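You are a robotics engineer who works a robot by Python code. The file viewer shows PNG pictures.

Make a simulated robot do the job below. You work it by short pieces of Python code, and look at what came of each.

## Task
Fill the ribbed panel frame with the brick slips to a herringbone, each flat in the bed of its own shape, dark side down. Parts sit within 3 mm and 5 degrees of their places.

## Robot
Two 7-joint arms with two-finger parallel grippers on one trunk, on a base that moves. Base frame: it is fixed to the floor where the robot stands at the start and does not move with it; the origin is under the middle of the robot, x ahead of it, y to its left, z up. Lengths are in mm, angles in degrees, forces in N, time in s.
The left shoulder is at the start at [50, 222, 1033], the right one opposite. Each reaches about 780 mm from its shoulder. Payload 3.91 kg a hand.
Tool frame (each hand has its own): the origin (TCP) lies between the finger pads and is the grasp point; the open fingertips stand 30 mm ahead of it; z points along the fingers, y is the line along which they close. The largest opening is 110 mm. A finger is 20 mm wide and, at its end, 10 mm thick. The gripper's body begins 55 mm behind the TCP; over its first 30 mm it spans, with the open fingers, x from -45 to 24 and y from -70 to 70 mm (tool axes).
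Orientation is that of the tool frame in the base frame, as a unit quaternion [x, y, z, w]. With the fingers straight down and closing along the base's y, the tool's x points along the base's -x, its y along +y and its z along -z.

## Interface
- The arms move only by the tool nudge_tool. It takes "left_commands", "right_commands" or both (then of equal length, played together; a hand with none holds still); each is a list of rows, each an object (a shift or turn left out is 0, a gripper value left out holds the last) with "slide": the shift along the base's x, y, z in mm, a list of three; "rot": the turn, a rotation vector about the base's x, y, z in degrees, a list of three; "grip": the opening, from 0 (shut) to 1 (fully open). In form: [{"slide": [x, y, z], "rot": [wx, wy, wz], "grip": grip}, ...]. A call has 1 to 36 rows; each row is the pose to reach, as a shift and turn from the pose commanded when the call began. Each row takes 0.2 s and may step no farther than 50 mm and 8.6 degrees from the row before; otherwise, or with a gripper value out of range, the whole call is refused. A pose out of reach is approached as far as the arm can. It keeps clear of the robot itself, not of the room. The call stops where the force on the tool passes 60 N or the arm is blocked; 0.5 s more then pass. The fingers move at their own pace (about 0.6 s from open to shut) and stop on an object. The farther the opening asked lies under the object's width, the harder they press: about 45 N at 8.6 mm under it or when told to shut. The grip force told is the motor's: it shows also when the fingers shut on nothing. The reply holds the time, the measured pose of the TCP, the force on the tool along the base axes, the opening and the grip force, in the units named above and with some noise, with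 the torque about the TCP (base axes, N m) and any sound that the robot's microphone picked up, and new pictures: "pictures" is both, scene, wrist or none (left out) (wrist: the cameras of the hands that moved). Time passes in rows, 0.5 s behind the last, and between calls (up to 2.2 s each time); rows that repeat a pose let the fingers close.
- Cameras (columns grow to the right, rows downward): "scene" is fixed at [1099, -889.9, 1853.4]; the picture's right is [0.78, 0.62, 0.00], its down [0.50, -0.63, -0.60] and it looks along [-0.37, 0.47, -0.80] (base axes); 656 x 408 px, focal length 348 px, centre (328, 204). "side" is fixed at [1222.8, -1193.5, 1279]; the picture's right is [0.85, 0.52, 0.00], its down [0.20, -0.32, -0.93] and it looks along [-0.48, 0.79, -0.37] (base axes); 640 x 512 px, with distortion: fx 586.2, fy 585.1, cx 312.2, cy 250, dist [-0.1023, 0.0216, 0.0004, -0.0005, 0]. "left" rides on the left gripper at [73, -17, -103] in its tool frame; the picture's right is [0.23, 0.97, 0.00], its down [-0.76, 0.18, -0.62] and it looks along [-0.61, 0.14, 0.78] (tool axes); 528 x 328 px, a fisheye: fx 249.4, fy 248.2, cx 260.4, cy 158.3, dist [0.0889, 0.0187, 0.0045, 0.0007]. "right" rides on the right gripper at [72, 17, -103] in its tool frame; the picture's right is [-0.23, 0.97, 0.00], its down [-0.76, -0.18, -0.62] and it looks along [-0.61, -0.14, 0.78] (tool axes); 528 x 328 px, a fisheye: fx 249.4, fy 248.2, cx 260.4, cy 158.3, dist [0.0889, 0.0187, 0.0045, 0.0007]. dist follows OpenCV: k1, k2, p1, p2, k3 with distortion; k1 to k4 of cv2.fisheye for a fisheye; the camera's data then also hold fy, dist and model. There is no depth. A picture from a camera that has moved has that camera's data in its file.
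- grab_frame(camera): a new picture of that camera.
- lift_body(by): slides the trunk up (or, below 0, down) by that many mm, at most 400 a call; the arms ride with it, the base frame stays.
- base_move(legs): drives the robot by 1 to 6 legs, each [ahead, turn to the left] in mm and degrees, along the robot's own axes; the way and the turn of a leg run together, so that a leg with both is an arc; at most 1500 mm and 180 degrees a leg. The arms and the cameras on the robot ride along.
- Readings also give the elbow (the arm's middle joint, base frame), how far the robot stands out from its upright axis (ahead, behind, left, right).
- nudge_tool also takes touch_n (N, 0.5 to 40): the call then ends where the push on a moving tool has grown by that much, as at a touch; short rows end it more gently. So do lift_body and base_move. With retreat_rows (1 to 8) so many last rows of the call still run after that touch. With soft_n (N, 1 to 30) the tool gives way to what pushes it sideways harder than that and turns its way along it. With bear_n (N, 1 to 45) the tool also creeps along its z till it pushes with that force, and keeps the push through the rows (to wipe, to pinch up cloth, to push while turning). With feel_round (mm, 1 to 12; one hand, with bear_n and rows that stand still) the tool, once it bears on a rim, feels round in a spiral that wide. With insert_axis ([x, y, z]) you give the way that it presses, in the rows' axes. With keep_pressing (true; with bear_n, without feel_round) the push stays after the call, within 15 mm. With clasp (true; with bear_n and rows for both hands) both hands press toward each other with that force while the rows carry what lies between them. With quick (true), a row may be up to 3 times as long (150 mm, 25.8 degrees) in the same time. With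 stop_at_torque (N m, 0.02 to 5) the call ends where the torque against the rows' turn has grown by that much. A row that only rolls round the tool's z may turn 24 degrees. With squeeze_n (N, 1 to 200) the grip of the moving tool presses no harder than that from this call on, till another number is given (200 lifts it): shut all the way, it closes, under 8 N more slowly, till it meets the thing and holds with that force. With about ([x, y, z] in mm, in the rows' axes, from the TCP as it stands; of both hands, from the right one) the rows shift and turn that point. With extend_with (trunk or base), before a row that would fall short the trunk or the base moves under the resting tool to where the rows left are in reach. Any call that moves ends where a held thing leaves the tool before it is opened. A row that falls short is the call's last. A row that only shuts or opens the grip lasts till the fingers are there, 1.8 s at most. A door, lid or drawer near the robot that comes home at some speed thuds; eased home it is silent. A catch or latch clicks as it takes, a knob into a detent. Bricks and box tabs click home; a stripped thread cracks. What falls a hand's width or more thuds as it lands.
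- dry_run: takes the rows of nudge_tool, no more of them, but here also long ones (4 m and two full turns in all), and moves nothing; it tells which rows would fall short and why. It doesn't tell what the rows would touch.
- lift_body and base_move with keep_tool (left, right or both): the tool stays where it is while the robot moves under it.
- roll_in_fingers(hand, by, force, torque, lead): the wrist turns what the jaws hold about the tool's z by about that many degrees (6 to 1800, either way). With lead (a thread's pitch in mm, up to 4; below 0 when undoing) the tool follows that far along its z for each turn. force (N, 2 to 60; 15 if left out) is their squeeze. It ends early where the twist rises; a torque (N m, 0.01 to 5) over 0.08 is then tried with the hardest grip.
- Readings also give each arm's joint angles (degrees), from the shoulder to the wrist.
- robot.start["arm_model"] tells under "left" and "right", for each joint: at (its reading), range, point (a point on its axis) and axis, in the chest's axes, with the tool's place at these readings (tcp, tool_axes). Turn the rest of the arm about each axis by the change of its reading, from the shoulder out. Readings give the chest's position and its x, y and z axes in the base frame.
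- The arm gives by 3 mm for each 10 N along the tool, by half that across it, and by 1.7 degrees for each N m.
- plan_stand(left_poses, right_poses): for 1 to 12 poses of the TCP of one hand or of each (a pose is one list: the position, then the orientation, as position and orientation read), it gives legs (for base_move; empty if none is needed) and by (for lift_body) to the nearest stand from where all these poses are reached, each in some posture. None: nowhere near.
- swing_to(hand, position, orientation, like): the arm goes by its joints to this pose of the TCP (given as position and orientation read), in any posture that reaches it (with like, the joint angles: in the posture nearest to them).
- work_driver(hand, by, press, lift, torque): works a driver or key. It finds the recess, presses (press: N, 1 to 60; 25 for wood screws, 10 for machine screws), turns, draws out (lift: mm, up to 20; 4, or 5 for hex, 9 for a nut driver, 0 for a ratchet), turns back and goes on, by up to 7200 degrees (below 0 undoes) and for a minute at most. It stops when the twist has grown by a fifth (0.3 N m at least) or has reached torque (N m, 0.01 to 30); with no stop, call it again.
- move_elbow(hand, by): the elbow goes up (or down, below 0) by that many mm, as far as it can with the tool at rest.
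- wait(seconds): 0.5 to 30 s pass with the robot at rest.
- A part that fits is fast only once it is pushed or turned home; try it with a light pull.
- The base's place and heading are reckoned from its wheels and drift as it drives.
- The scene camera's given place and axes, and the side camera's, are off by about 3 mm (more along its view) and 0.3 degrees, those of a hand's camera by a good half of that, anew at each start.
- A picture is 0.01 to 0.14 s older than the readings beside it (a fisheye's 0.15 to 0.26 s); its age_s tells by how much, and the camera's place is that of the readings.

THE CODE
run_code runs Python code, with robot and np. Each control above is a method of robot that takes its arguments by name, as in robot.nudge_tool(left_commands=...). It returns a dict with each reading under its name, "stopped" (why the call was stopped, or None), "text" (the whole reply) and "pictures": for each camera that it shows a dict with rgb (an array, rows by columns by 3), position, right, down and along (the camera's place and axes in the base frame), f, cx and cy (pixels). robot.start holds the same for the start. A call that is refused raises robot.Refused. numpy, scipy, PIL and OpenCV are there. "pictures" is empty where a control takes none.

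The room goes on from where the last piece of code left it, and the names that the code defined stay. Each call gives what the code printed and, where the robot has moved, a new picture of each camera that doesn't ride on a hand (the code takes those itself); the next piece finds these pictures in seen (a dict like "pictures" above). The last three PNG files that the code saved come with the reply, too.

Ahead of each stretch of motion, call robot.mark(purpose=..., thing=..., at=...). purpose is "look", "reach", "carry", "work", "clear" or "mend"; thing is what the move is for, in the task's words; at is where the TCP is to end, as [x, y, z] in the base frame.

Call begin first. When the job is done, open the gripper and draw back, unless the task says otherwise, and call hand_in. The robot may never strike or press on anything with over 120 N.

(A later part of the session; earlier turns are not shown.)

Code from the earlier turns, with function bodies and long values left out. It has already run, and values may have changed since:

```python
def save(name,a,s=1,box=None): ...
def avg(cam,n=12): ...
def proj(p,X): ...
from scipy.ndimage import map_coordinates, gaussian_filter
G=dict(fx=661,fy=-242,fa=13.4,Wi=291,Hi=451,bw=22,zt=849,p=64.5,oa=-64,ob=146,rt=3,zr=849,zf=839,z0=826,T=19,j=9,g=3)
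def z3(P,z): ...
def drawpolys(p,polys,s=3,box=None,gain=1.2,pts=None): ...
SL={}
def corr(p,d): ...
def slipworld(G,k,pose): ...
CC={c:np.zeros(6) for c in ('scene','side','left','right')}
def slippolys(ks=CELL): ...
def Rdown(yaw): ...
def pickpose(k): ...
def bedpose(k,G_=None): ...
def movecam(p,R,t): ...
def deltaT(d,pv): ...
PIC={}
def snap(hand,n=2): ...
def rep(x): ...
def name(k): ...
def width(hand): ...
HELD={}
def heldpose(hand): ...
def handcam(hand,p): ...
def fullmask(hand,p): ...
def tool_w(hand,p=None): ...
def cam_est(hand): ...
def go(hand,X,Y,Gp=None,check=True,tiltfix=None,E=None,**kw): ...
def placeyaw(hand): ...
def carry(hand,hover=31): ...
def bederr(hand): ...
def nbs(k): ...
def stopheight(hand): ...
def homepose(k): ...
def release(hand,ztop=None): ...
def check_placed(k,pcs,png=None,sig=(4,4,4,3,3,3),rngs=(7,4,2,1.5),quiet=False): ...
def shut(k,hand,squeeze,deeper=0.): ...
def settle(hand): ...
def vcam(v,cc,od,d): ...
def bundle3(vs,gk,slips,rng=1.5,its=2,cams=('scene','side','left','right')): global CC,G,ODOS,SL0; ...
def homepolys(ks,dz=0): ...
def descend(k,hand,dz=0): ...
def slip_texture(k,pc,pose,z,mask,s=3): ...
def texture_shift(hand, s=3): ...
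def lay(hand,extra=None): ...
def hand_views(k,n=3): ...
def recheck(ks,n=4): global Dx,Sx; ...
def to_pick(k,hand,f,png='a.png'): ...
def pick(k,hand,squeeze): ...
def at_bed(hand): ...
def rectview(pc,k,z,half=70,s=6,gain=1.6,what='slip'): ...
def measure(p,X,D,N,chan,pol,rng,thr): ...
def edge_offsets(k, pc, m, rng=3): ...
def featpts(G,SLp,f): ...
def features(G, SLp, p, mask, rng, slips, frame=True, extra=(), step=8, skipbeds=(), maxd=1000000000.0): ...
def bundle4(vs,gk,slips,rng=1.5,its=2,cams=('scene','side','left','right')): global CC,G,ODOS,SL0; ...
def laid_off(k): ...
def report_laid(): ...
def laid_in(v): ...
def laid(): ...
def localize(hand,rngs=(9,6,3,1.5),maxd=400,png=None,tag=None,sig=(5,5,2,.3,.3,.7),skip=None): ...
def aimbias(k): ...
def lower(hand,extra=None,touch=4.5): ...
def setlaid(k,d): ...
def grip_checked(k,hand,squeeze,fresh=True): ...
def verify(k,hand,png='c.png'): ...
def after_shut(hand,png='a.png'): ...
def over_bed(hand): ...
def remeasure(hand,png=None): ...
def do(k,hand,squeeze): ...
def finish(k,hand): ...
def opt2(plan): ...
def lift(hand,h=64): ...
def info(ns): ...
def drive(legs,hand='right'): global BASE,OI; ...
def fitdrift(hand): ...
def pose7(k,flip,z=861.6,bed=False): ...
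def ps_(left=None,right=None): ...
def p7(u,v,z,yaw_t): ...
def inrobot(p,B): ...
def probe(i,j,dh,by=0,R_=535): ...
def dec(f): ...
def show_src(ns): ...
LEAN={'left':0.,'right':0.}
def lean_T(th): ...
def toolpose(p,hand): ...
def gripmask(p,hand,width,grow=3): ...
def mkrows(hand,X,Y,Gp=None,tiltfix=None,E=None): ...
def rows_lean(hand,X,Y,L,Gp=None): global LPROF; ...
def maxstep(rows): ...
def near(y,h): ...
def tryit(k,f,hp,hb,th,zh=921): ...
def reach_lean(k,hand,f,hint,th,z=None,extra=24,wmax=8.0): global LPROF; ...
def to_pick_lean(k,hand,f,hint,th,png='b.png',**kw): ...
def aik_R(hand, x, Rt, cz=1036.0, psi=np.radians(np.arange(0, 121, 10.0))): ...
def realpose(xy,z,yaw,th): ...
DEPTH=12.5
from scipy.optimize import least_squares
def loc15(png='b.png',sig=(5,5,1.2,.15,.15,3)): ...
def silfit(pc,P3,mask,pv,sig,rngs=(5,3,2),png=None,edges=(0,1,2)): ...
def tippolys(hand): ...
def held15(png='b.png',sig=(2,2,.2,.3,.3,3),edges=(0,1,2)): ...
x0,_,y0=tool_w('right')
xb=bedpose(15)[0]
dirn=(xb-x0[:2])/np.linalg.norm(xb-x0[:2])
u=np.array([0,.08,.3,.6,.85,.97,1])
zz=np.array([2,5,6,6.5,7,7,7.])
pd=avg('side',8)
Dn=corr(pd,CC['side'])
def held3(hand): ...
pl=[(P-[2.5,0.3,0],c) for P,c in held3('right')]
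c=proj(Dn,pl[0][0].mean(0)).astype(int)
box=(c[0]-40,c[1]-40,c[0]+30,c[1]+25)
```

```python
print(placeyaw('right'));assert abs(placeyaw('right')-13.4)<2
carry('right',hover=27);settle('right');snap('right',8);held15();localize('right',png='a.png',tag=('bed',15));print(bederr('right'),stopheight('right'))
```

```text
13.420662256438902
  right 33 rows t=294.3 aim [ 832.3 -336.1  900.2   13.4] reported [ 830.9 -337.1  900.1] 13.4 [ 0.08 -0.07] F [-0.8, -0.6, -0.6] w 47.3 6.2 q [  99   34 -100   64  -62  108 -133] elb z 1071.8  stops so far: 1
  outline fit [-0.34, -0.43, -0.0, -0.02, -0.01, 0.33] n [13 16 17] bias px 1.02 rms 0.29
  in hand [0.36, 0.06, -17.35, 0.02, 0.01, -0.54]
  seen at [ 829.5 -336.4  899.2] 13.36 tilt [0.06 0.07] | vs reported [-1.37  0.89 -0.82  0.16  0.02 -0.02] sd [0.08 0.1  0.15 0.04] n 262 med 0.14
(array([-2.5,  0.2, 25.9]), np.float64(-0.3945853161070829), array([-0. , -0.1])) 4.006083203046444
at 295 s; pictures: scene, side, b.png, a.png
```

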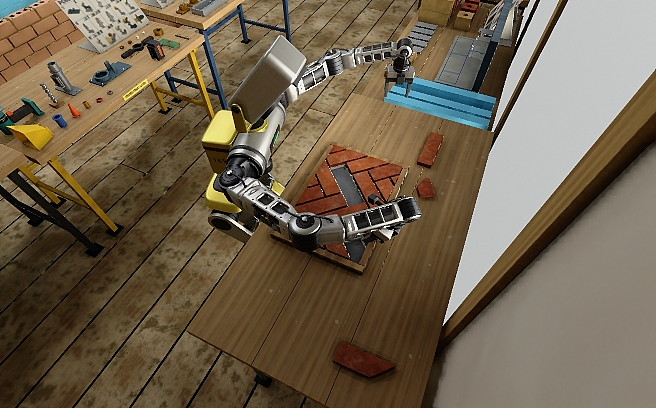

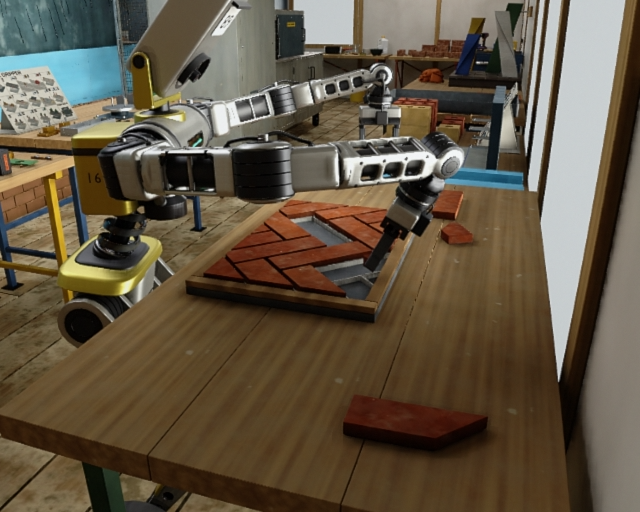

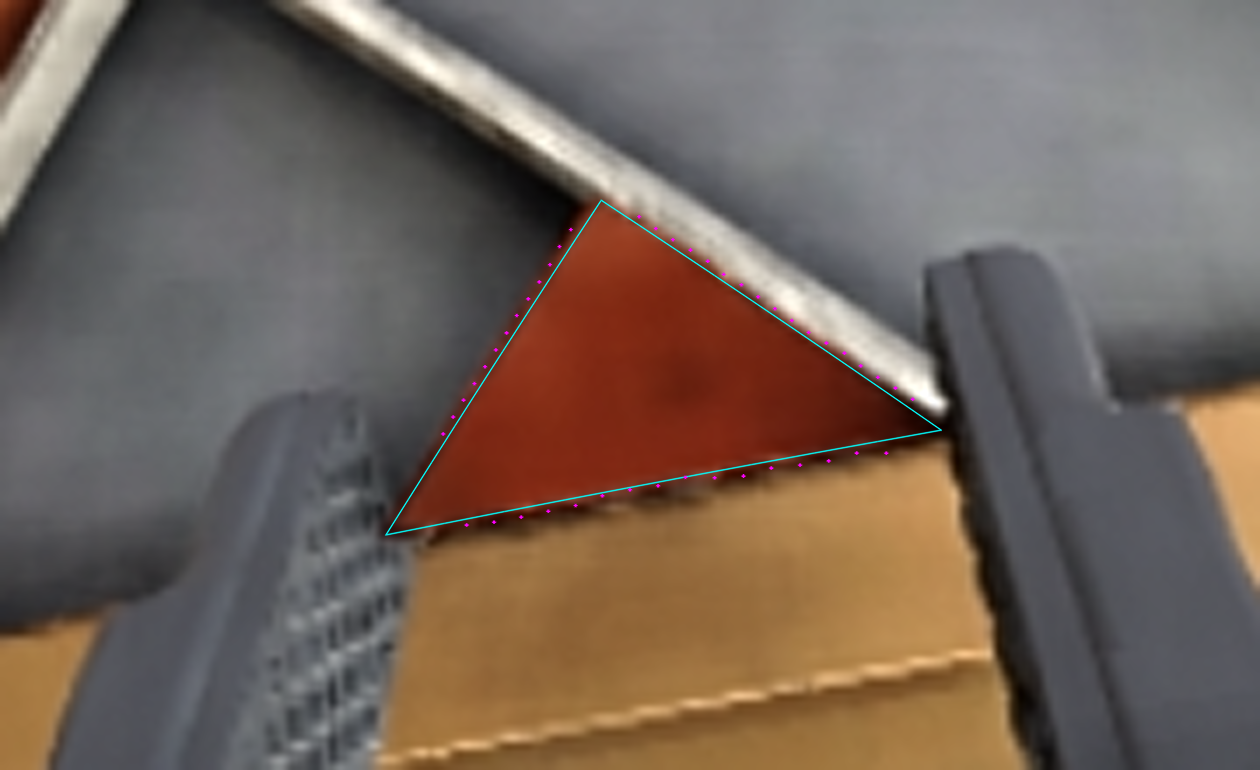

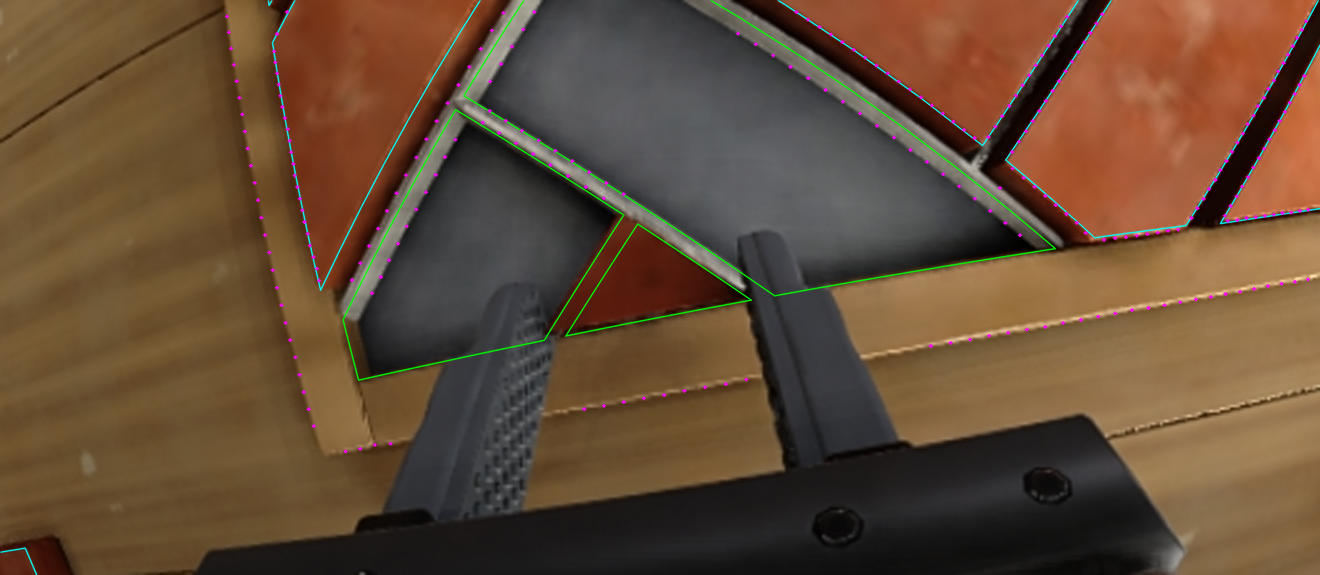

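```python
print(aimbias(15))
lower('right',extra=9.5);snap('right',6);held15();localize('right',png='a.png');print(bederr('right'))
```

```text
[-0.4 -0.1]
  stop height 4.0 neighbours []
  right 5 rows t=296.0 aim [ 831.6 -336.7  886.8   13.8] reported [ 832.5 -336.4  888.1] 13.8 [ 0.07 -0.1 ] F [-0.4, 0.1, -0.5] w 47.3 6.2 q [  98   34 -100   63  -63  108 -134] elb z 1064.6  stops so far: 1
  outline fit [-0.05, -0.19, -0.0, -0.01, -0.01, -0.37] n [13 16 17] bias px 1.01 rms 0.26
  in hand [0.41, 0.25, -17.34, 0.01, 0.01, -0.17]
  seen at [ 831.6 -336.2  887.1] 13.84 tilt [0.06 0.06] | vs reported [-0.83  0.32 -1.    0.16  0.01  0.08] sd [0.08 0.1  0.13 0.04] n 249 med 0.16
(array([-0.4,  0.6, 13.9]), np.float64(0.4646718009814492), array([-0. , -0.1]))
at 296 s; pictures: scene, side, b.png, a.png
```

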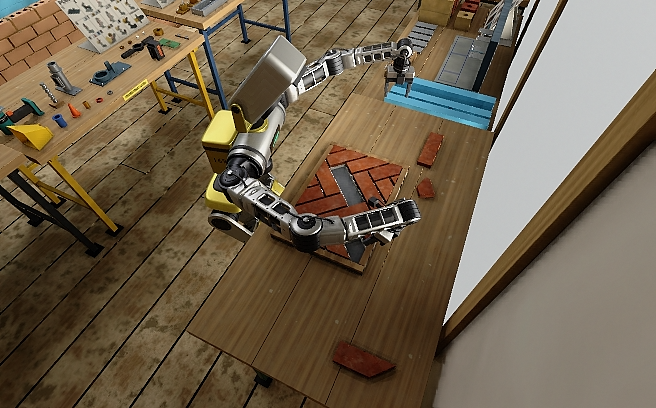

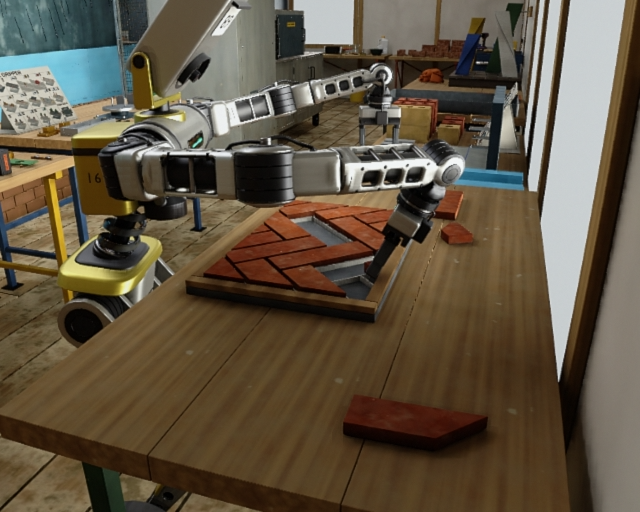

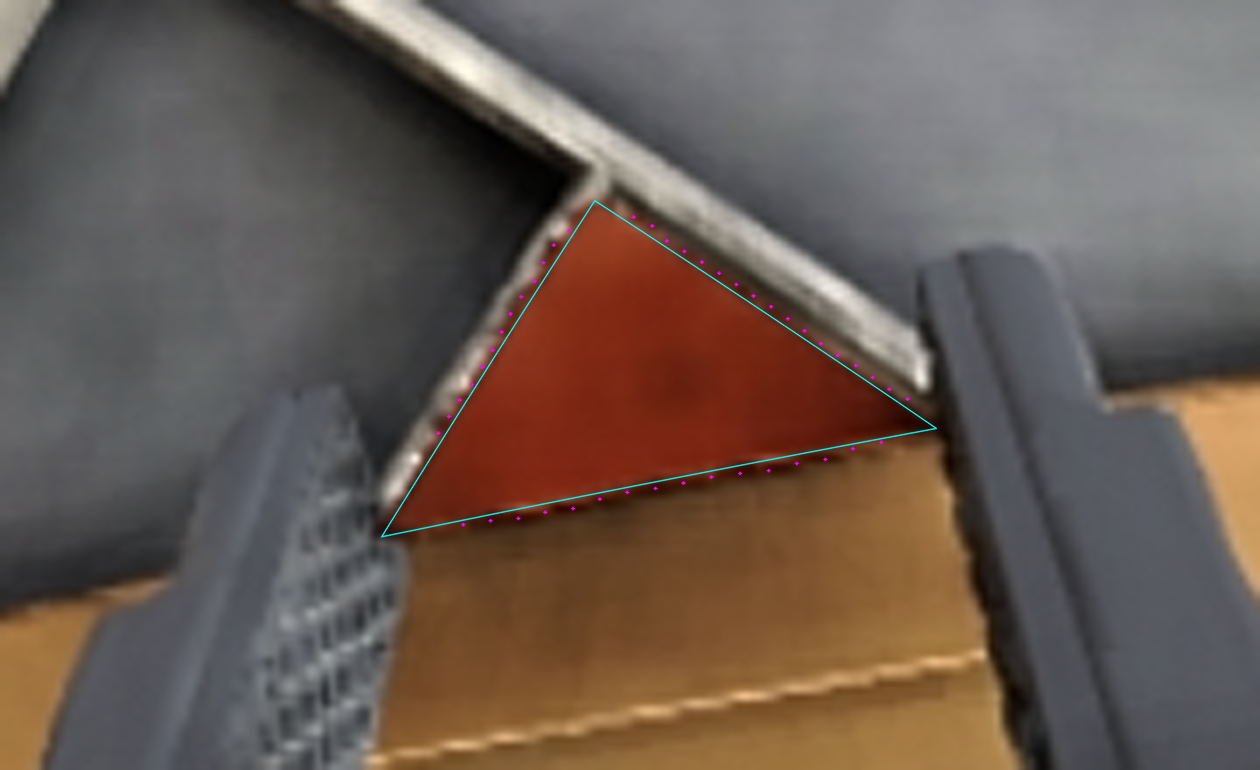

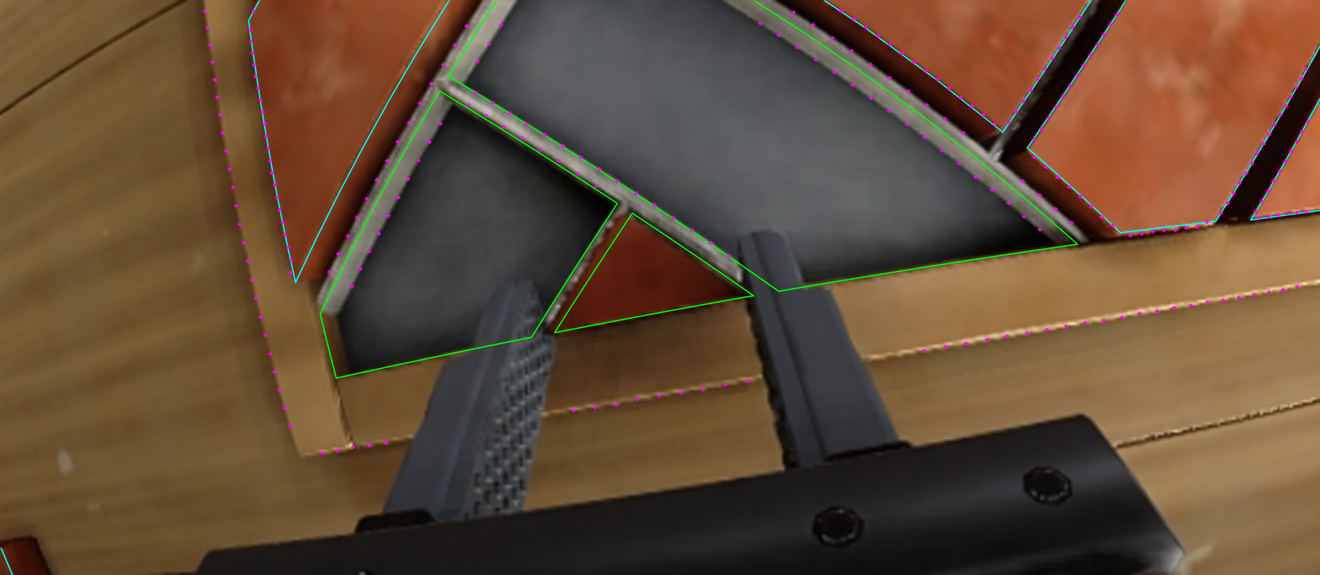

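```python
lower('right',extra=0.4,touch=3.5);snap('right',6);held15();localize('right',png='a.png',tag=('down',15));print(bederr('right'))
```

```text
stop height 4.0 neighbours []
  right 5 rows t=297.3 aim [ 831.6 -336.9  877.7   13.4] reported [ 832.3 -335.7  879.1] 13.8 [ 0.03 -0.15] F [-0.2, -0.7, -0.6] w 47.3 6.9 q [  97   34 -100   63  -63  107 -135] elb z 1061.9  stops so far: 1
  outline fit [0.22, -0.23, -0.0, -0.0, 0.0, -0.09] n [13 16 17] bias px 1.1 rms 0.28
  in hand [0.19, 0.48, -17.34, 0.0, -0.0, -0.08]
  seen at [ 831.3 -336.3  878.1] 13.87 tilt [0.03 0.04] | vs reported [-1.04 -0.39 -0.97  0.19  0.    0.03] sd [0.08 0.11 0.13 0.04] n 230 med 0.19
(array([-1. ,  0.7,  4.9]), np.float64(0.582511273368965), array([-0., -0.]))
at 297 s; pictures: scene, side, b.png, a.png
```

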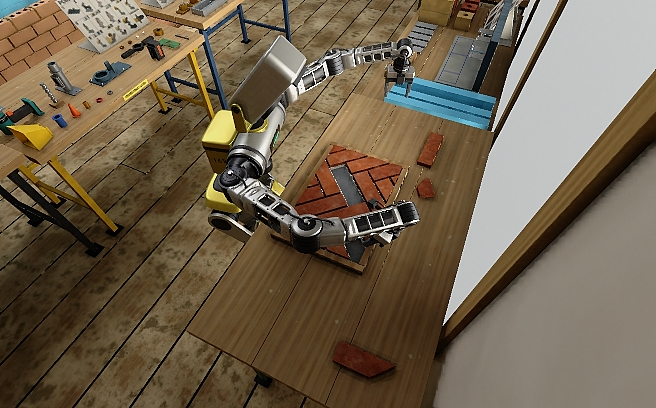

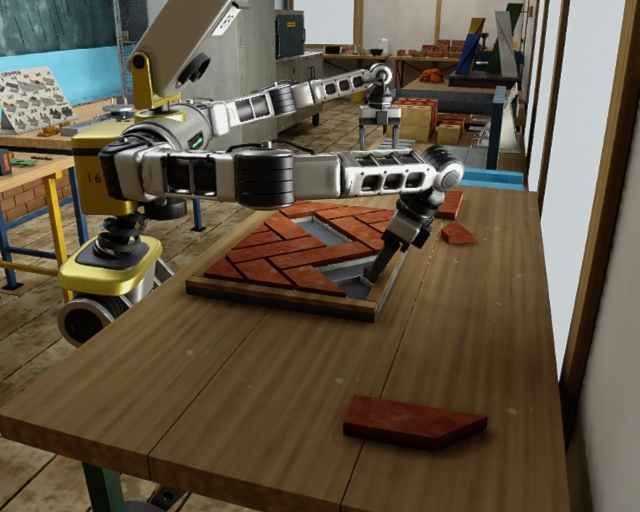

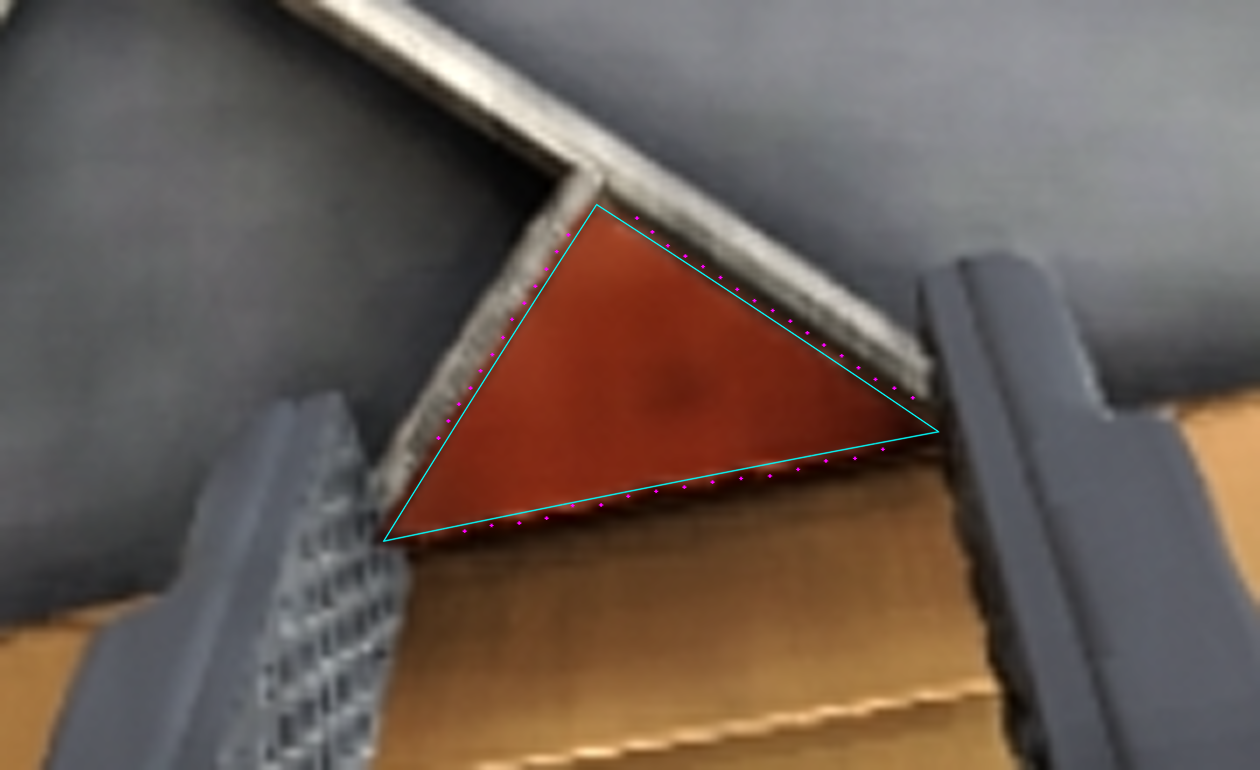

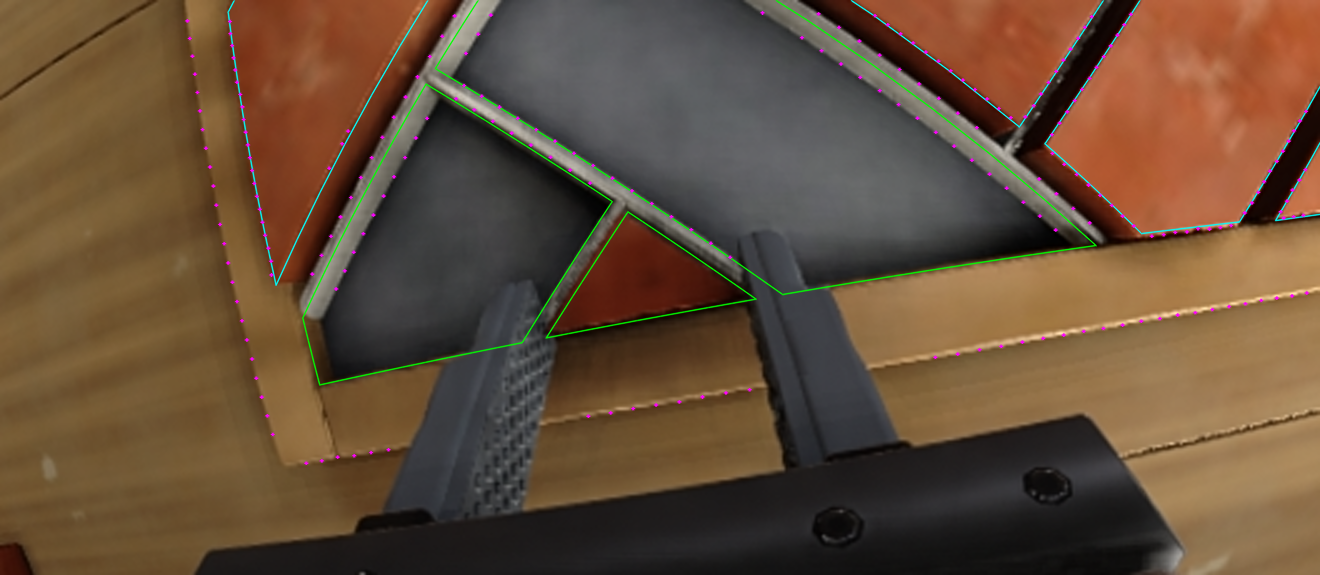

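```python
release('right');snap('right',4);verify(15,'right','c.png');recheck([15])
```

```text
right 6 rows t=299.2 aim [ 831.3 -336.3  921.    13.9] reported [ 832.3 -336.7  922. ] 13.5 [ 0.15 -0.12] F [0.0, -0.6, 0.6] w 59.3 0.1 q [ 102   33 -103   62  -59  110 -134] elb z 1089.4  stops so far: 1
  seen at [ 831.3 -336.8  920.6] 13.56 tilt [0.14 0.01] | vs reported [-1.    0.16 -1.46  0.13  0.01  0.04] sd [0.08 0.1  0.16 0.04] n 319 med 0.15
  slip 15 off its place (x y z, tilt tilt yaw) [ 0.74  0.14  0.    0.    0.   -0.45] sd [0.11 0.16 0.01 0.01 0.01 0.49] edges [12 16  9] med 0.18
  slip 15 off its place (x y z, tilt tilt yaw) [ 0.93 -0.12 -0.36  0.86  0.63 -0.44] sd [0.14 0.21 0.33 1.31 2.12 0.47] edges [22 20 14] med 0.11
at 299 s; pictures: scene, side, c.png
```

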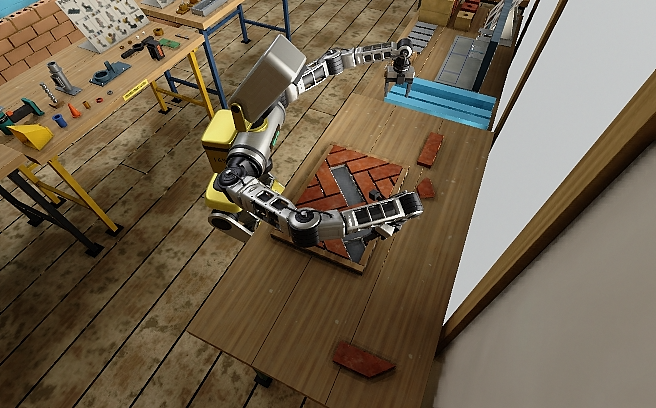

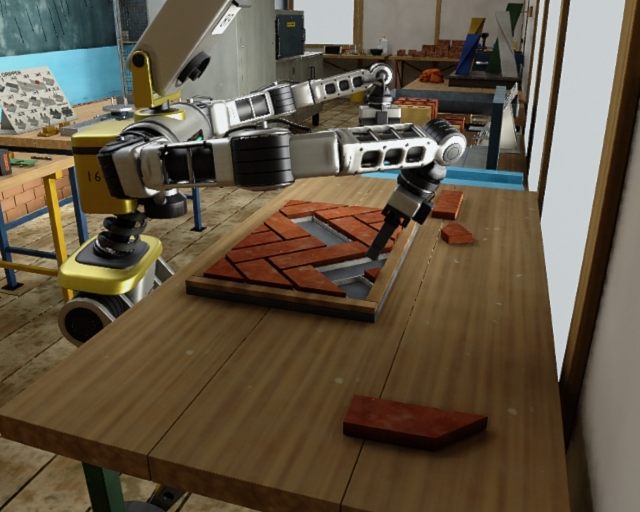

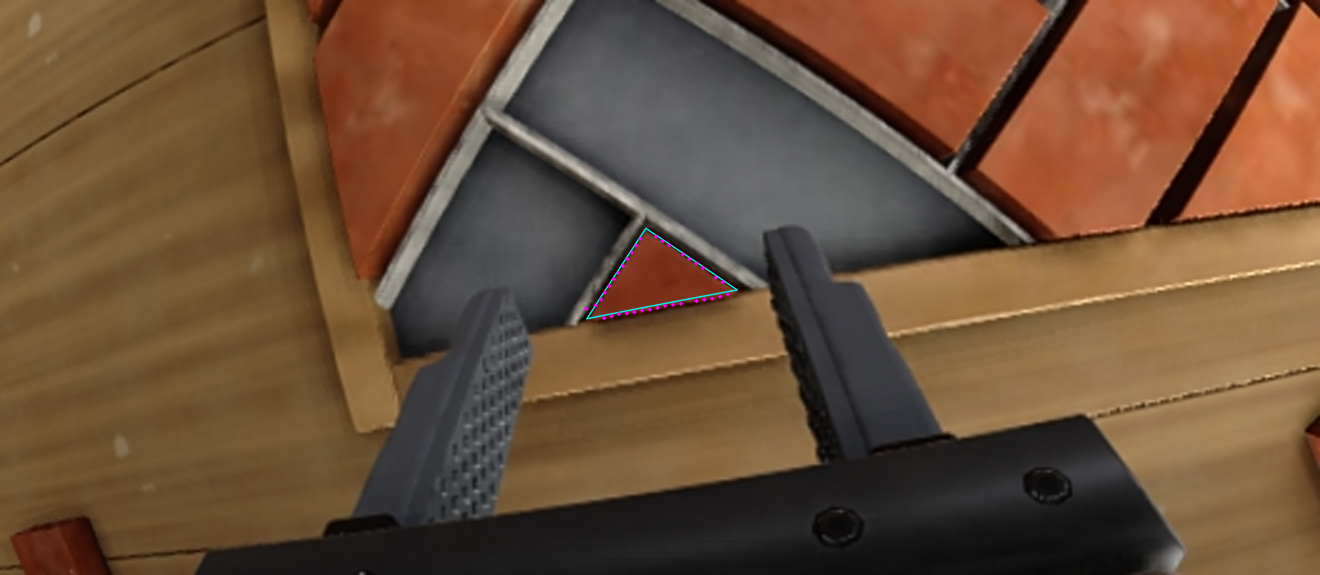

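```python
DEPTH=8.4
to_pick_lean(14,'right',180,-165,8,z=915)
recheck([15],8)
pd=avg('side',8);Dn=corr(pd,CC['side']);c=proj(Dn,np.r_[bedpose(15)[0],850.]).astype(int);box=(c[0]-55,c[1]-30,c[0]+25,c[1]+30)
save('a.png',np.hstack([drawpolys(Dn,homepolys([15,17,13]),8,box,1.8),drawpolys(Dn,[],8,box,1.8)]))
```

```text
right 28 rows t=305.0 aim [1028.  -667.1  915.  -165.4] reported [1036.8 -665.3  913.2] -165.5 [-18.36  -4.46] F [-0.4, 0.1, -0.1] w 80.2 0.1 q [ 109   59 -115   36  -76   85  -11] elb z 1086.4  stops so far: 1
  seen at [1027.9 -668.4  915.1] -165.6 tilt [0.08 0.2 ] | vs reported [-3.72 -1.69 -1.16  0.01 -0.02 -0.11] sd [0.22 0.09 0.33 0.09] n 98 med 0.13
  slip 14 vs model [0.01 0.   0.01] sd [0.13 0.06 0.08] edges [22 42 18 60] med 0.13 | in hand frame [-0.43 -1.27  0.21] depth -45.65
  slip 15 off its place (x y z, tilt tilt yaw) [ 0.89 -0.11 -1.03  1.64  1.2  -0.34] sd [0.17 0.22 0.65 2.49 2.7  0.47] edges [21 23 13] med 0.23
at 306 s; pictures: scene, side, b.png, a.png
```

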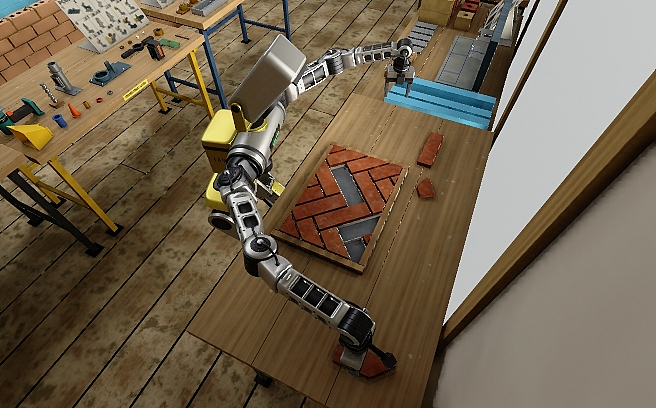

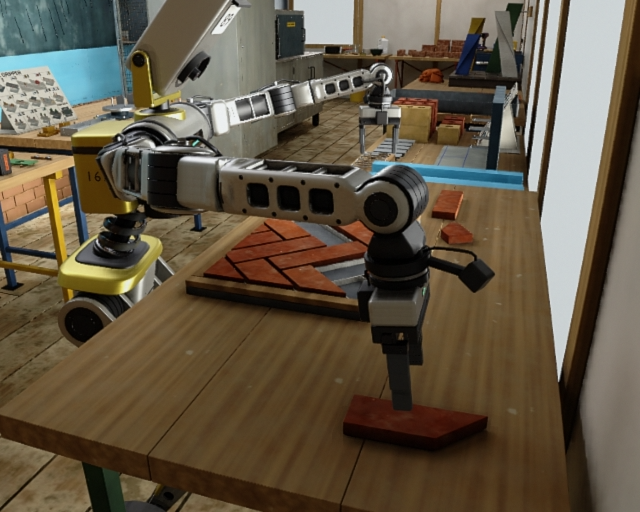

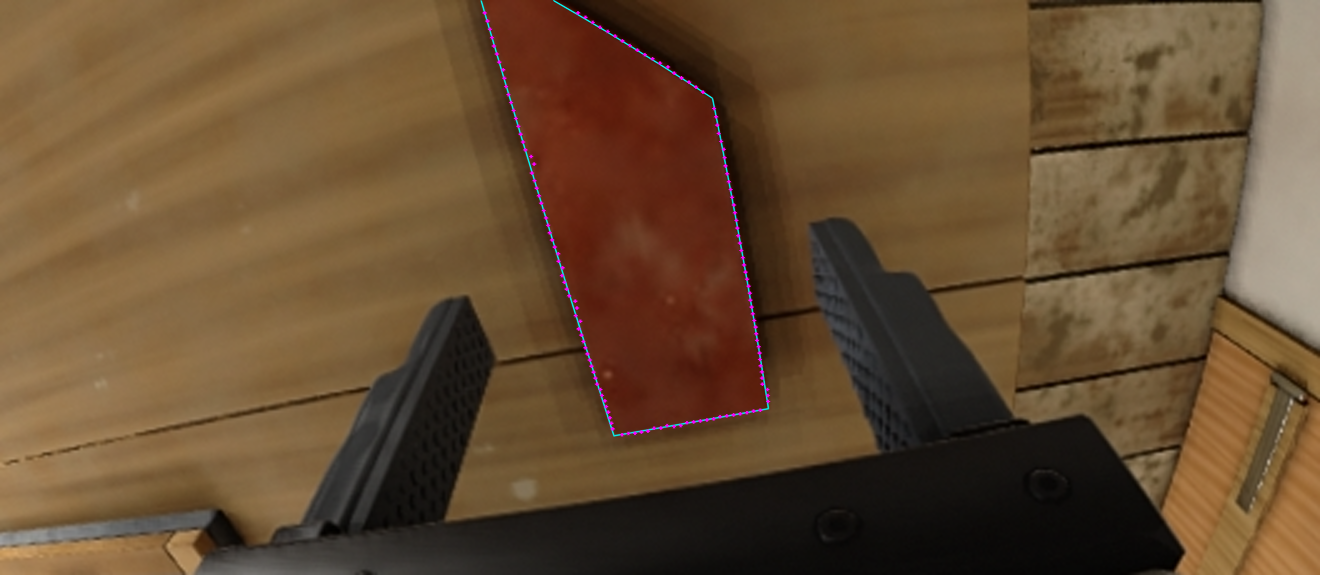

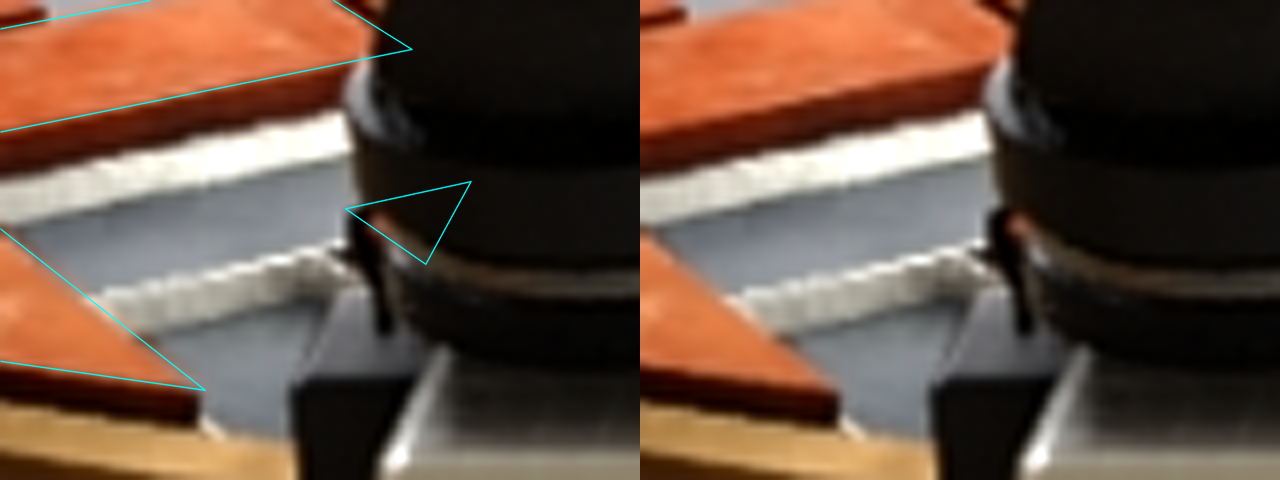

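```python
pick(14,'right',17)
pd=avg('side',8);Dn=corr(pd,CC['side'])
save('b.png',np.hstack([drawpolys(Dn,homepolys([15,17,13]),8,box,1.8),drawpolys(Dn,[],8,box,1.8)]))
```

```text
right 6 rows t=306.9 aim [1028.  -667.1  861.  -165.4] reported [1031.2 -664.9  861. ] -165.6 [0.07 0.17] F [-0.6, 0.0, -0.3] w 80.2 0.1 q [ 102   61 -114   40  -74   78  -10] elb z 1062.4  stops so far: 1
  seen at [1028.  -667.3  862.5] -165.81 tilt [0.06 0.15] | vs reported [-3.27 -2.43  1.46 -0.02  0.01 -0.2 ] sd [0.26 0.1  0.28 0.1 ] n 75 med 0.15
  slip 14 vs model [-0.08 -0.01 -0.  ] sd [0.22 0.08 0.08] edges [ 0 35 12 52] med 0.15 | in hand frame [-0.04 -0.17  0.42] depth 6.93
  shut t=309.7 w 56.6 of 56.8 13.9 F [0.4, -0.8, 0.1] [-0.02, 0.01, 0.01] predicted in hand [  0.     0.   -23.07   0.    -0.1    0.  ] 
  seen at [1030.3 -668.8  861.2] -165.17 tilt [0.05 0.12] | vs reported [-0.25 -3.37 -0.38 -0.02 -0.02 -0.04] sd [2.8  2.85 1.06 0.43] n 9 med 0.05
  seen at [1028.8 -667.2  861.4] -165.42 tilt [0.04 0.1 ] | vs reported [-1.78 -1.72 -0.12 -0.05 -0.01 -0.3 ] sd [0.28 0.11 0.32 0.11] n 66 med 0.22
  predicted [  0.     0.1  -21.77   0.    -0.1    0.  ] depth 8.2
  in hand [  0.69  -0.23 -21.82   0.01   0.01   0.01] sd [0.2  0.06 0.13 0.1  0.1  0.06] edges [ 0 28 16 36] med 0.17
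  texture: in-hand x 0.89 y -0.23 corr 0.9
at 310 s; pictures: scene, side, a.png, b.png
```

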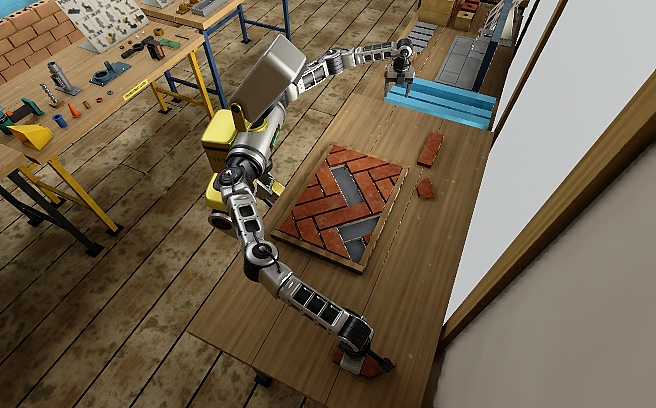

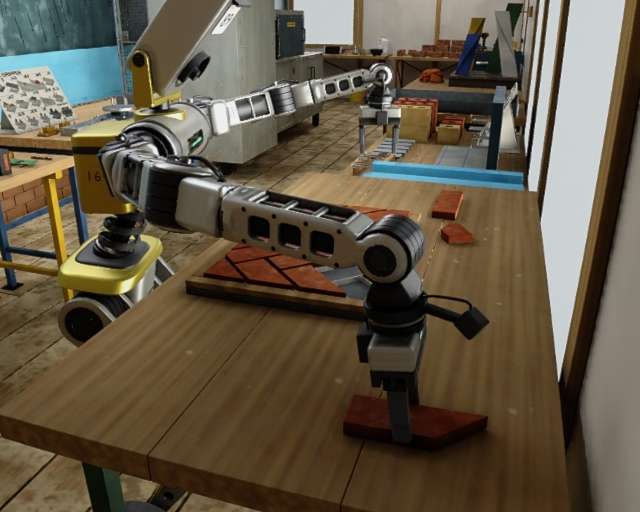

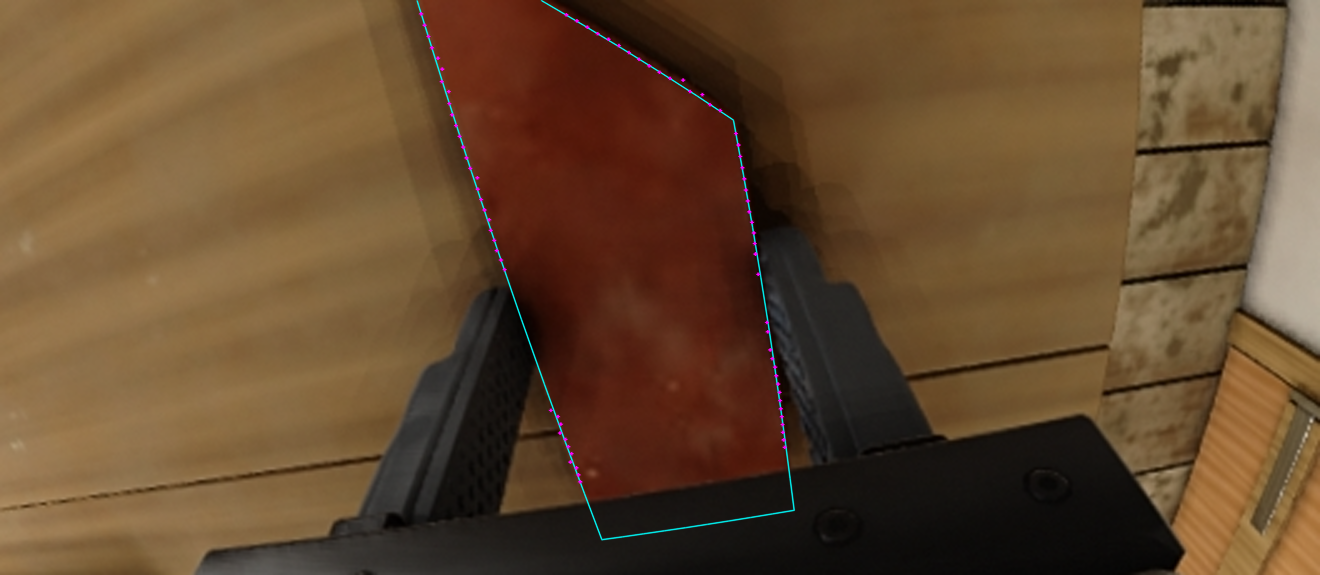

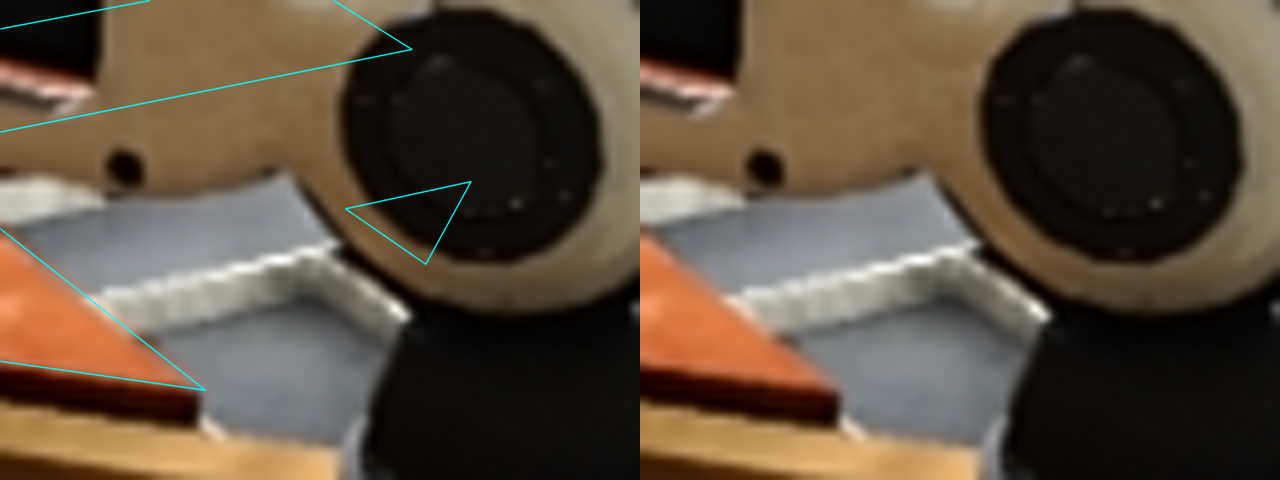

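```python
print(placeyaw('right'));carry('right');over_bed('right')
pd=avg('side',8);Dn=corr(pd,CC['side']);ps=avg('scene',8)
v=hand_views(15)
check_placed(15,v+[(cam_est('right'),fullmask('right',PIC['right']))],None,rngs=(4,2,1.5))
save('c.png',np.hstack([drawpolys(Dn,homepolys([15,17,13]),8,box,1.8),drawpolys(Dn,[],8,box,1.8)]))
```

```text
-121.79678781813138
  right 19 rows t=313.7 aim [ 780.7 -319.1  908.7 -121.8] reported [ 782.1 -316.8  909.4] -121.8 [-0.17  0.04] F [0.0, -0.4, -2.9] w 56.6 13.6 q [ 117   48 -112  109  -77   76   28] elb z 1125.1  stops so far: 1
  in hand [ -1.01  -0.31 -21.85   0.01  -0.09  -0.02] sd [0.22 0.09 0.15 0.12 0.27 0.07] edges [ 0 30 15  3] med 0.35
  texture: in-hand x 0.89 y -0.31 corr 0.92
  seen at [ 778.9 -317.3  908.6] -121.92 tilt [-0.07  0.09] | vs reported [-3.26 -0.22 -0.91  0.03 -0.11 -0.1 ] sd [0.08 0.1  0.17 0.03] n 293 med 0.14
  F [0.8, 0.1, -2.7] w 56.6 off bed [-1.54  2.55 30.82] -0.15 slip tilt [ 0.11 -0.01]
  slip 15 off its place (x y z, tilt tilt yaw) [ 0.65  0.4   1.73 -0.99 -0.48 -0.41] sd [0.07 0.16 0.73 2.1  2.02 0.31] edges [20 36 21] med 0.13
at 314 s; pictures: scene, side, b.png, a.png, c.png
```

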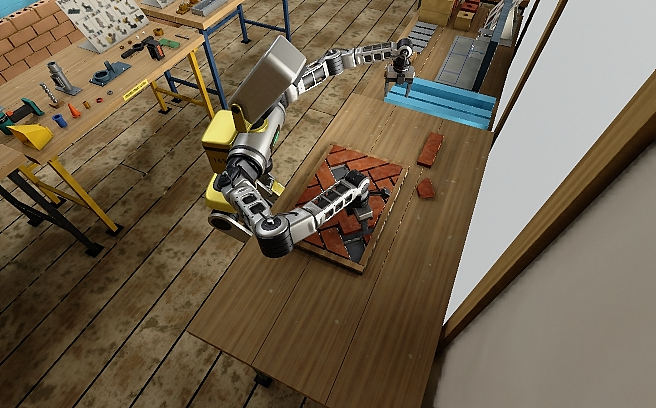

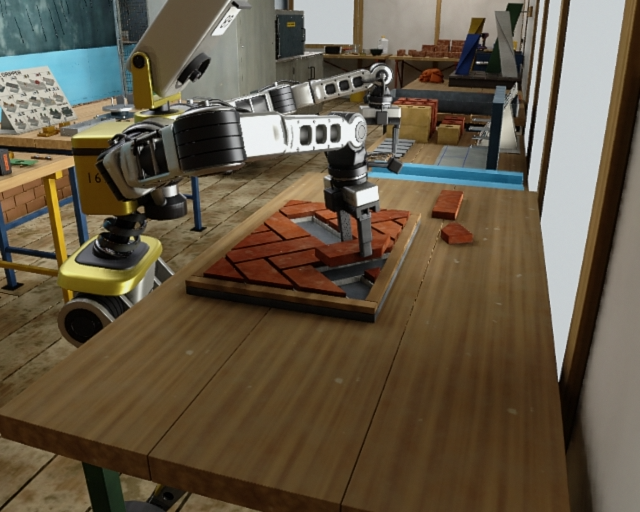

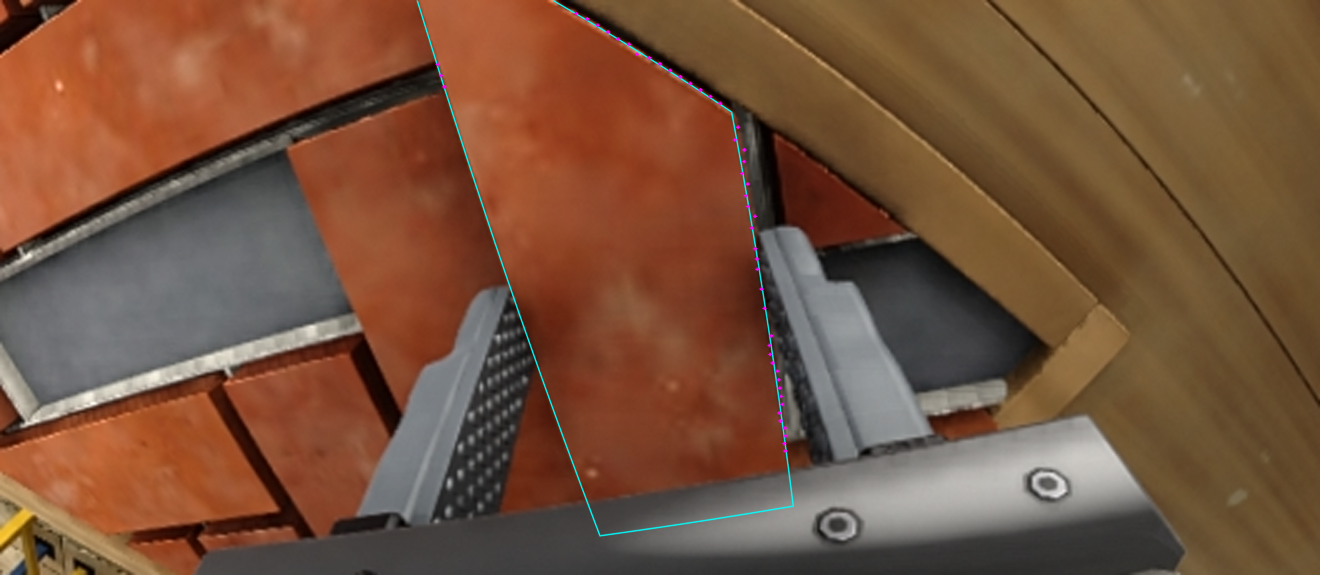

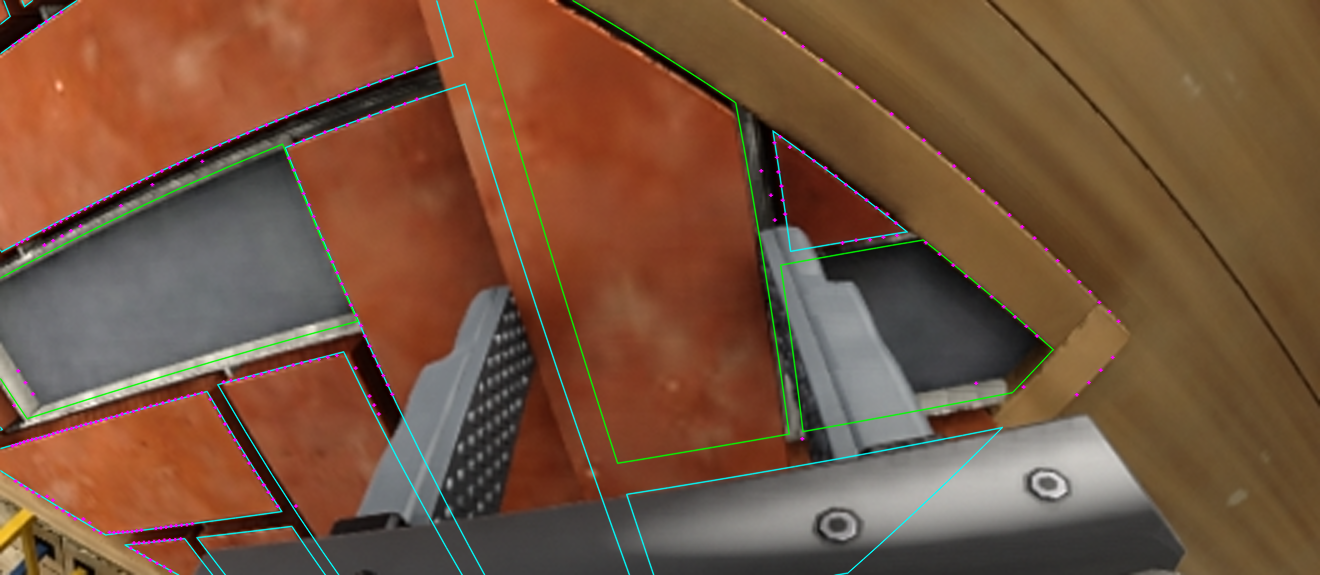

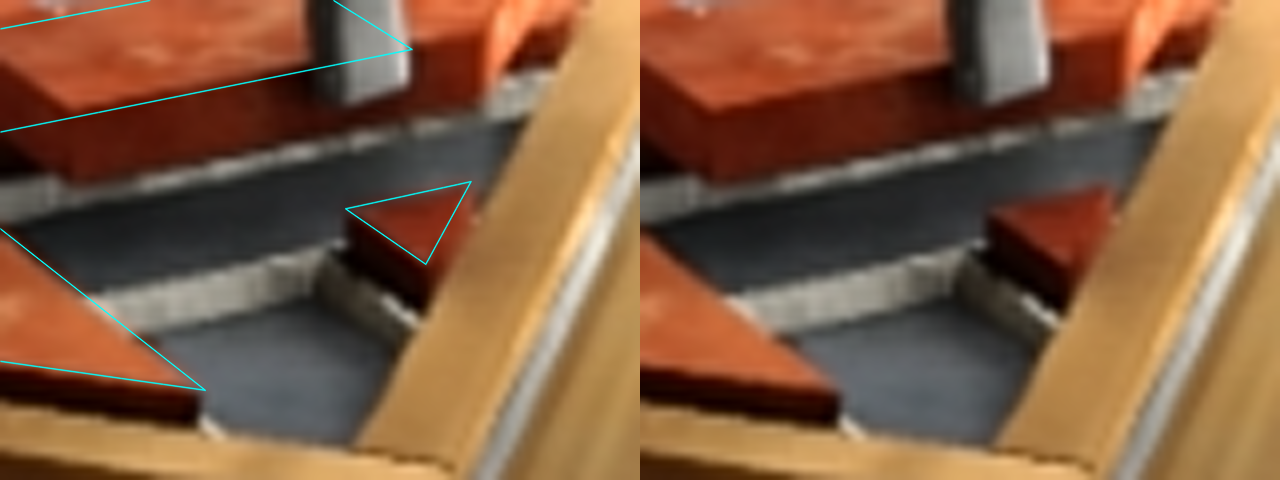

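```python
def lay_tex(hand,x):
    H=HELD[hand];k=H['k'];H['d'][0]=H['d0'][0]=x
    lower(hand);remeasure(hand);tx,c=texture_shift(hand)
    if c>.7: H['d'][0]=tx
    localize(hand,png='a.png',tag=('down',k));e,ey,tl=bederr(hand);hs=stopheight(hand);print('  off bed',e.round(2).tolist(),round(ey,2),tl.round(2).tolist(),'stop',round(hs,1))
    if not(e[2]<hs+2.8 and np.hypot(*e[:2])<2.1 and abs(ey)<1 and np.hypot(*tl)<1.5): raise RuntimeError('not well down in the bed')
    release(hand);verify(k,hand,'c.png')
lay_tex('right',0.8);recheck([14,15])
```

```text
stop height 8.2 neighbours [13, 15]
  right 7 rows t=316.0 aim [ 780.5 -319.2  886.1 -121.8] reported [ 784.5 -318.5  886.8] -121.4 [-0.27  0.01] F [-0.4, -0.1, -1.7] w 56.6 14.1 q [ 115   48 -113  110  -80   74   27] elb z 1117.9  stops so far: 1
  in hand [ -0.96  -0.41 -21.85   0.    -0.27  -0.08] sd [0.22 0.06 0.13 0.12 0.22 0.06] edges [ 0 26 15 34] med 0.17
  texture: in-hand x 0.86 y -0.41 corr 0.92
  seen at [ 781.4 -319.6  886. ] -121.44 tilt [-0.16  0.04] | vs reported [-2.99 -1.04 -0.8   0.03 -0.11 -0.07] sd [0.07 0.1  0.22 0.03] n 268 med 0.17
  off bed [0.31, -0.55, 8.23] 0.27 [0.3, 0.2] stop 8.2
  right 6 rows t=317.8 aim [ 781.4 -319.6  921.  -121.4] reported [ 783.3 -320.3  920.5] -121.3 [-0.2 -0.1] F [-0.2, 0.3, -0.5] w 69.0 0.0 q [ 118   49 -110  109  -76   78   26] elb z 1124.0  stops so far: 1
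  seen at [ 780.1 -320.7  919.5] -121.41 tilt [-0.2   0.05] | vs reported [-3.24 -0.15 -1.    0.15 -0.01 -0.09] sd [0.06 0.08 0.16 0.03] n 403 med 0.15
  slip 14 off its place (x y z, tilt tilt yaw) [ 0.13  0.73 -0.   -0.   -0.   -0.74] sd [0.07 0.1  0.01 0.01 0.01 0.08] edges [22 42 16 58] med 0.22
  slip 14 off its place (x y z, tilt tilt yaw) [-0.02  0.6  -0.49 -0.1  -0.12 -0.71] sd [0.08 0.13 0.22 0.3  0.32 0.1 ] edges [41 83 34 80] med 0.19
  slip 15 off its place (x y z, tilt tilt yaw) [ 1.02 -0.2  -0.89 -0.71  0.46 -0.58] sd [0.16 0.21 0.54 1.98 2.33 0.46] edges [23 26  5] med 0.09
at 318 s; pictures: scene, side, a.png, c.png
```

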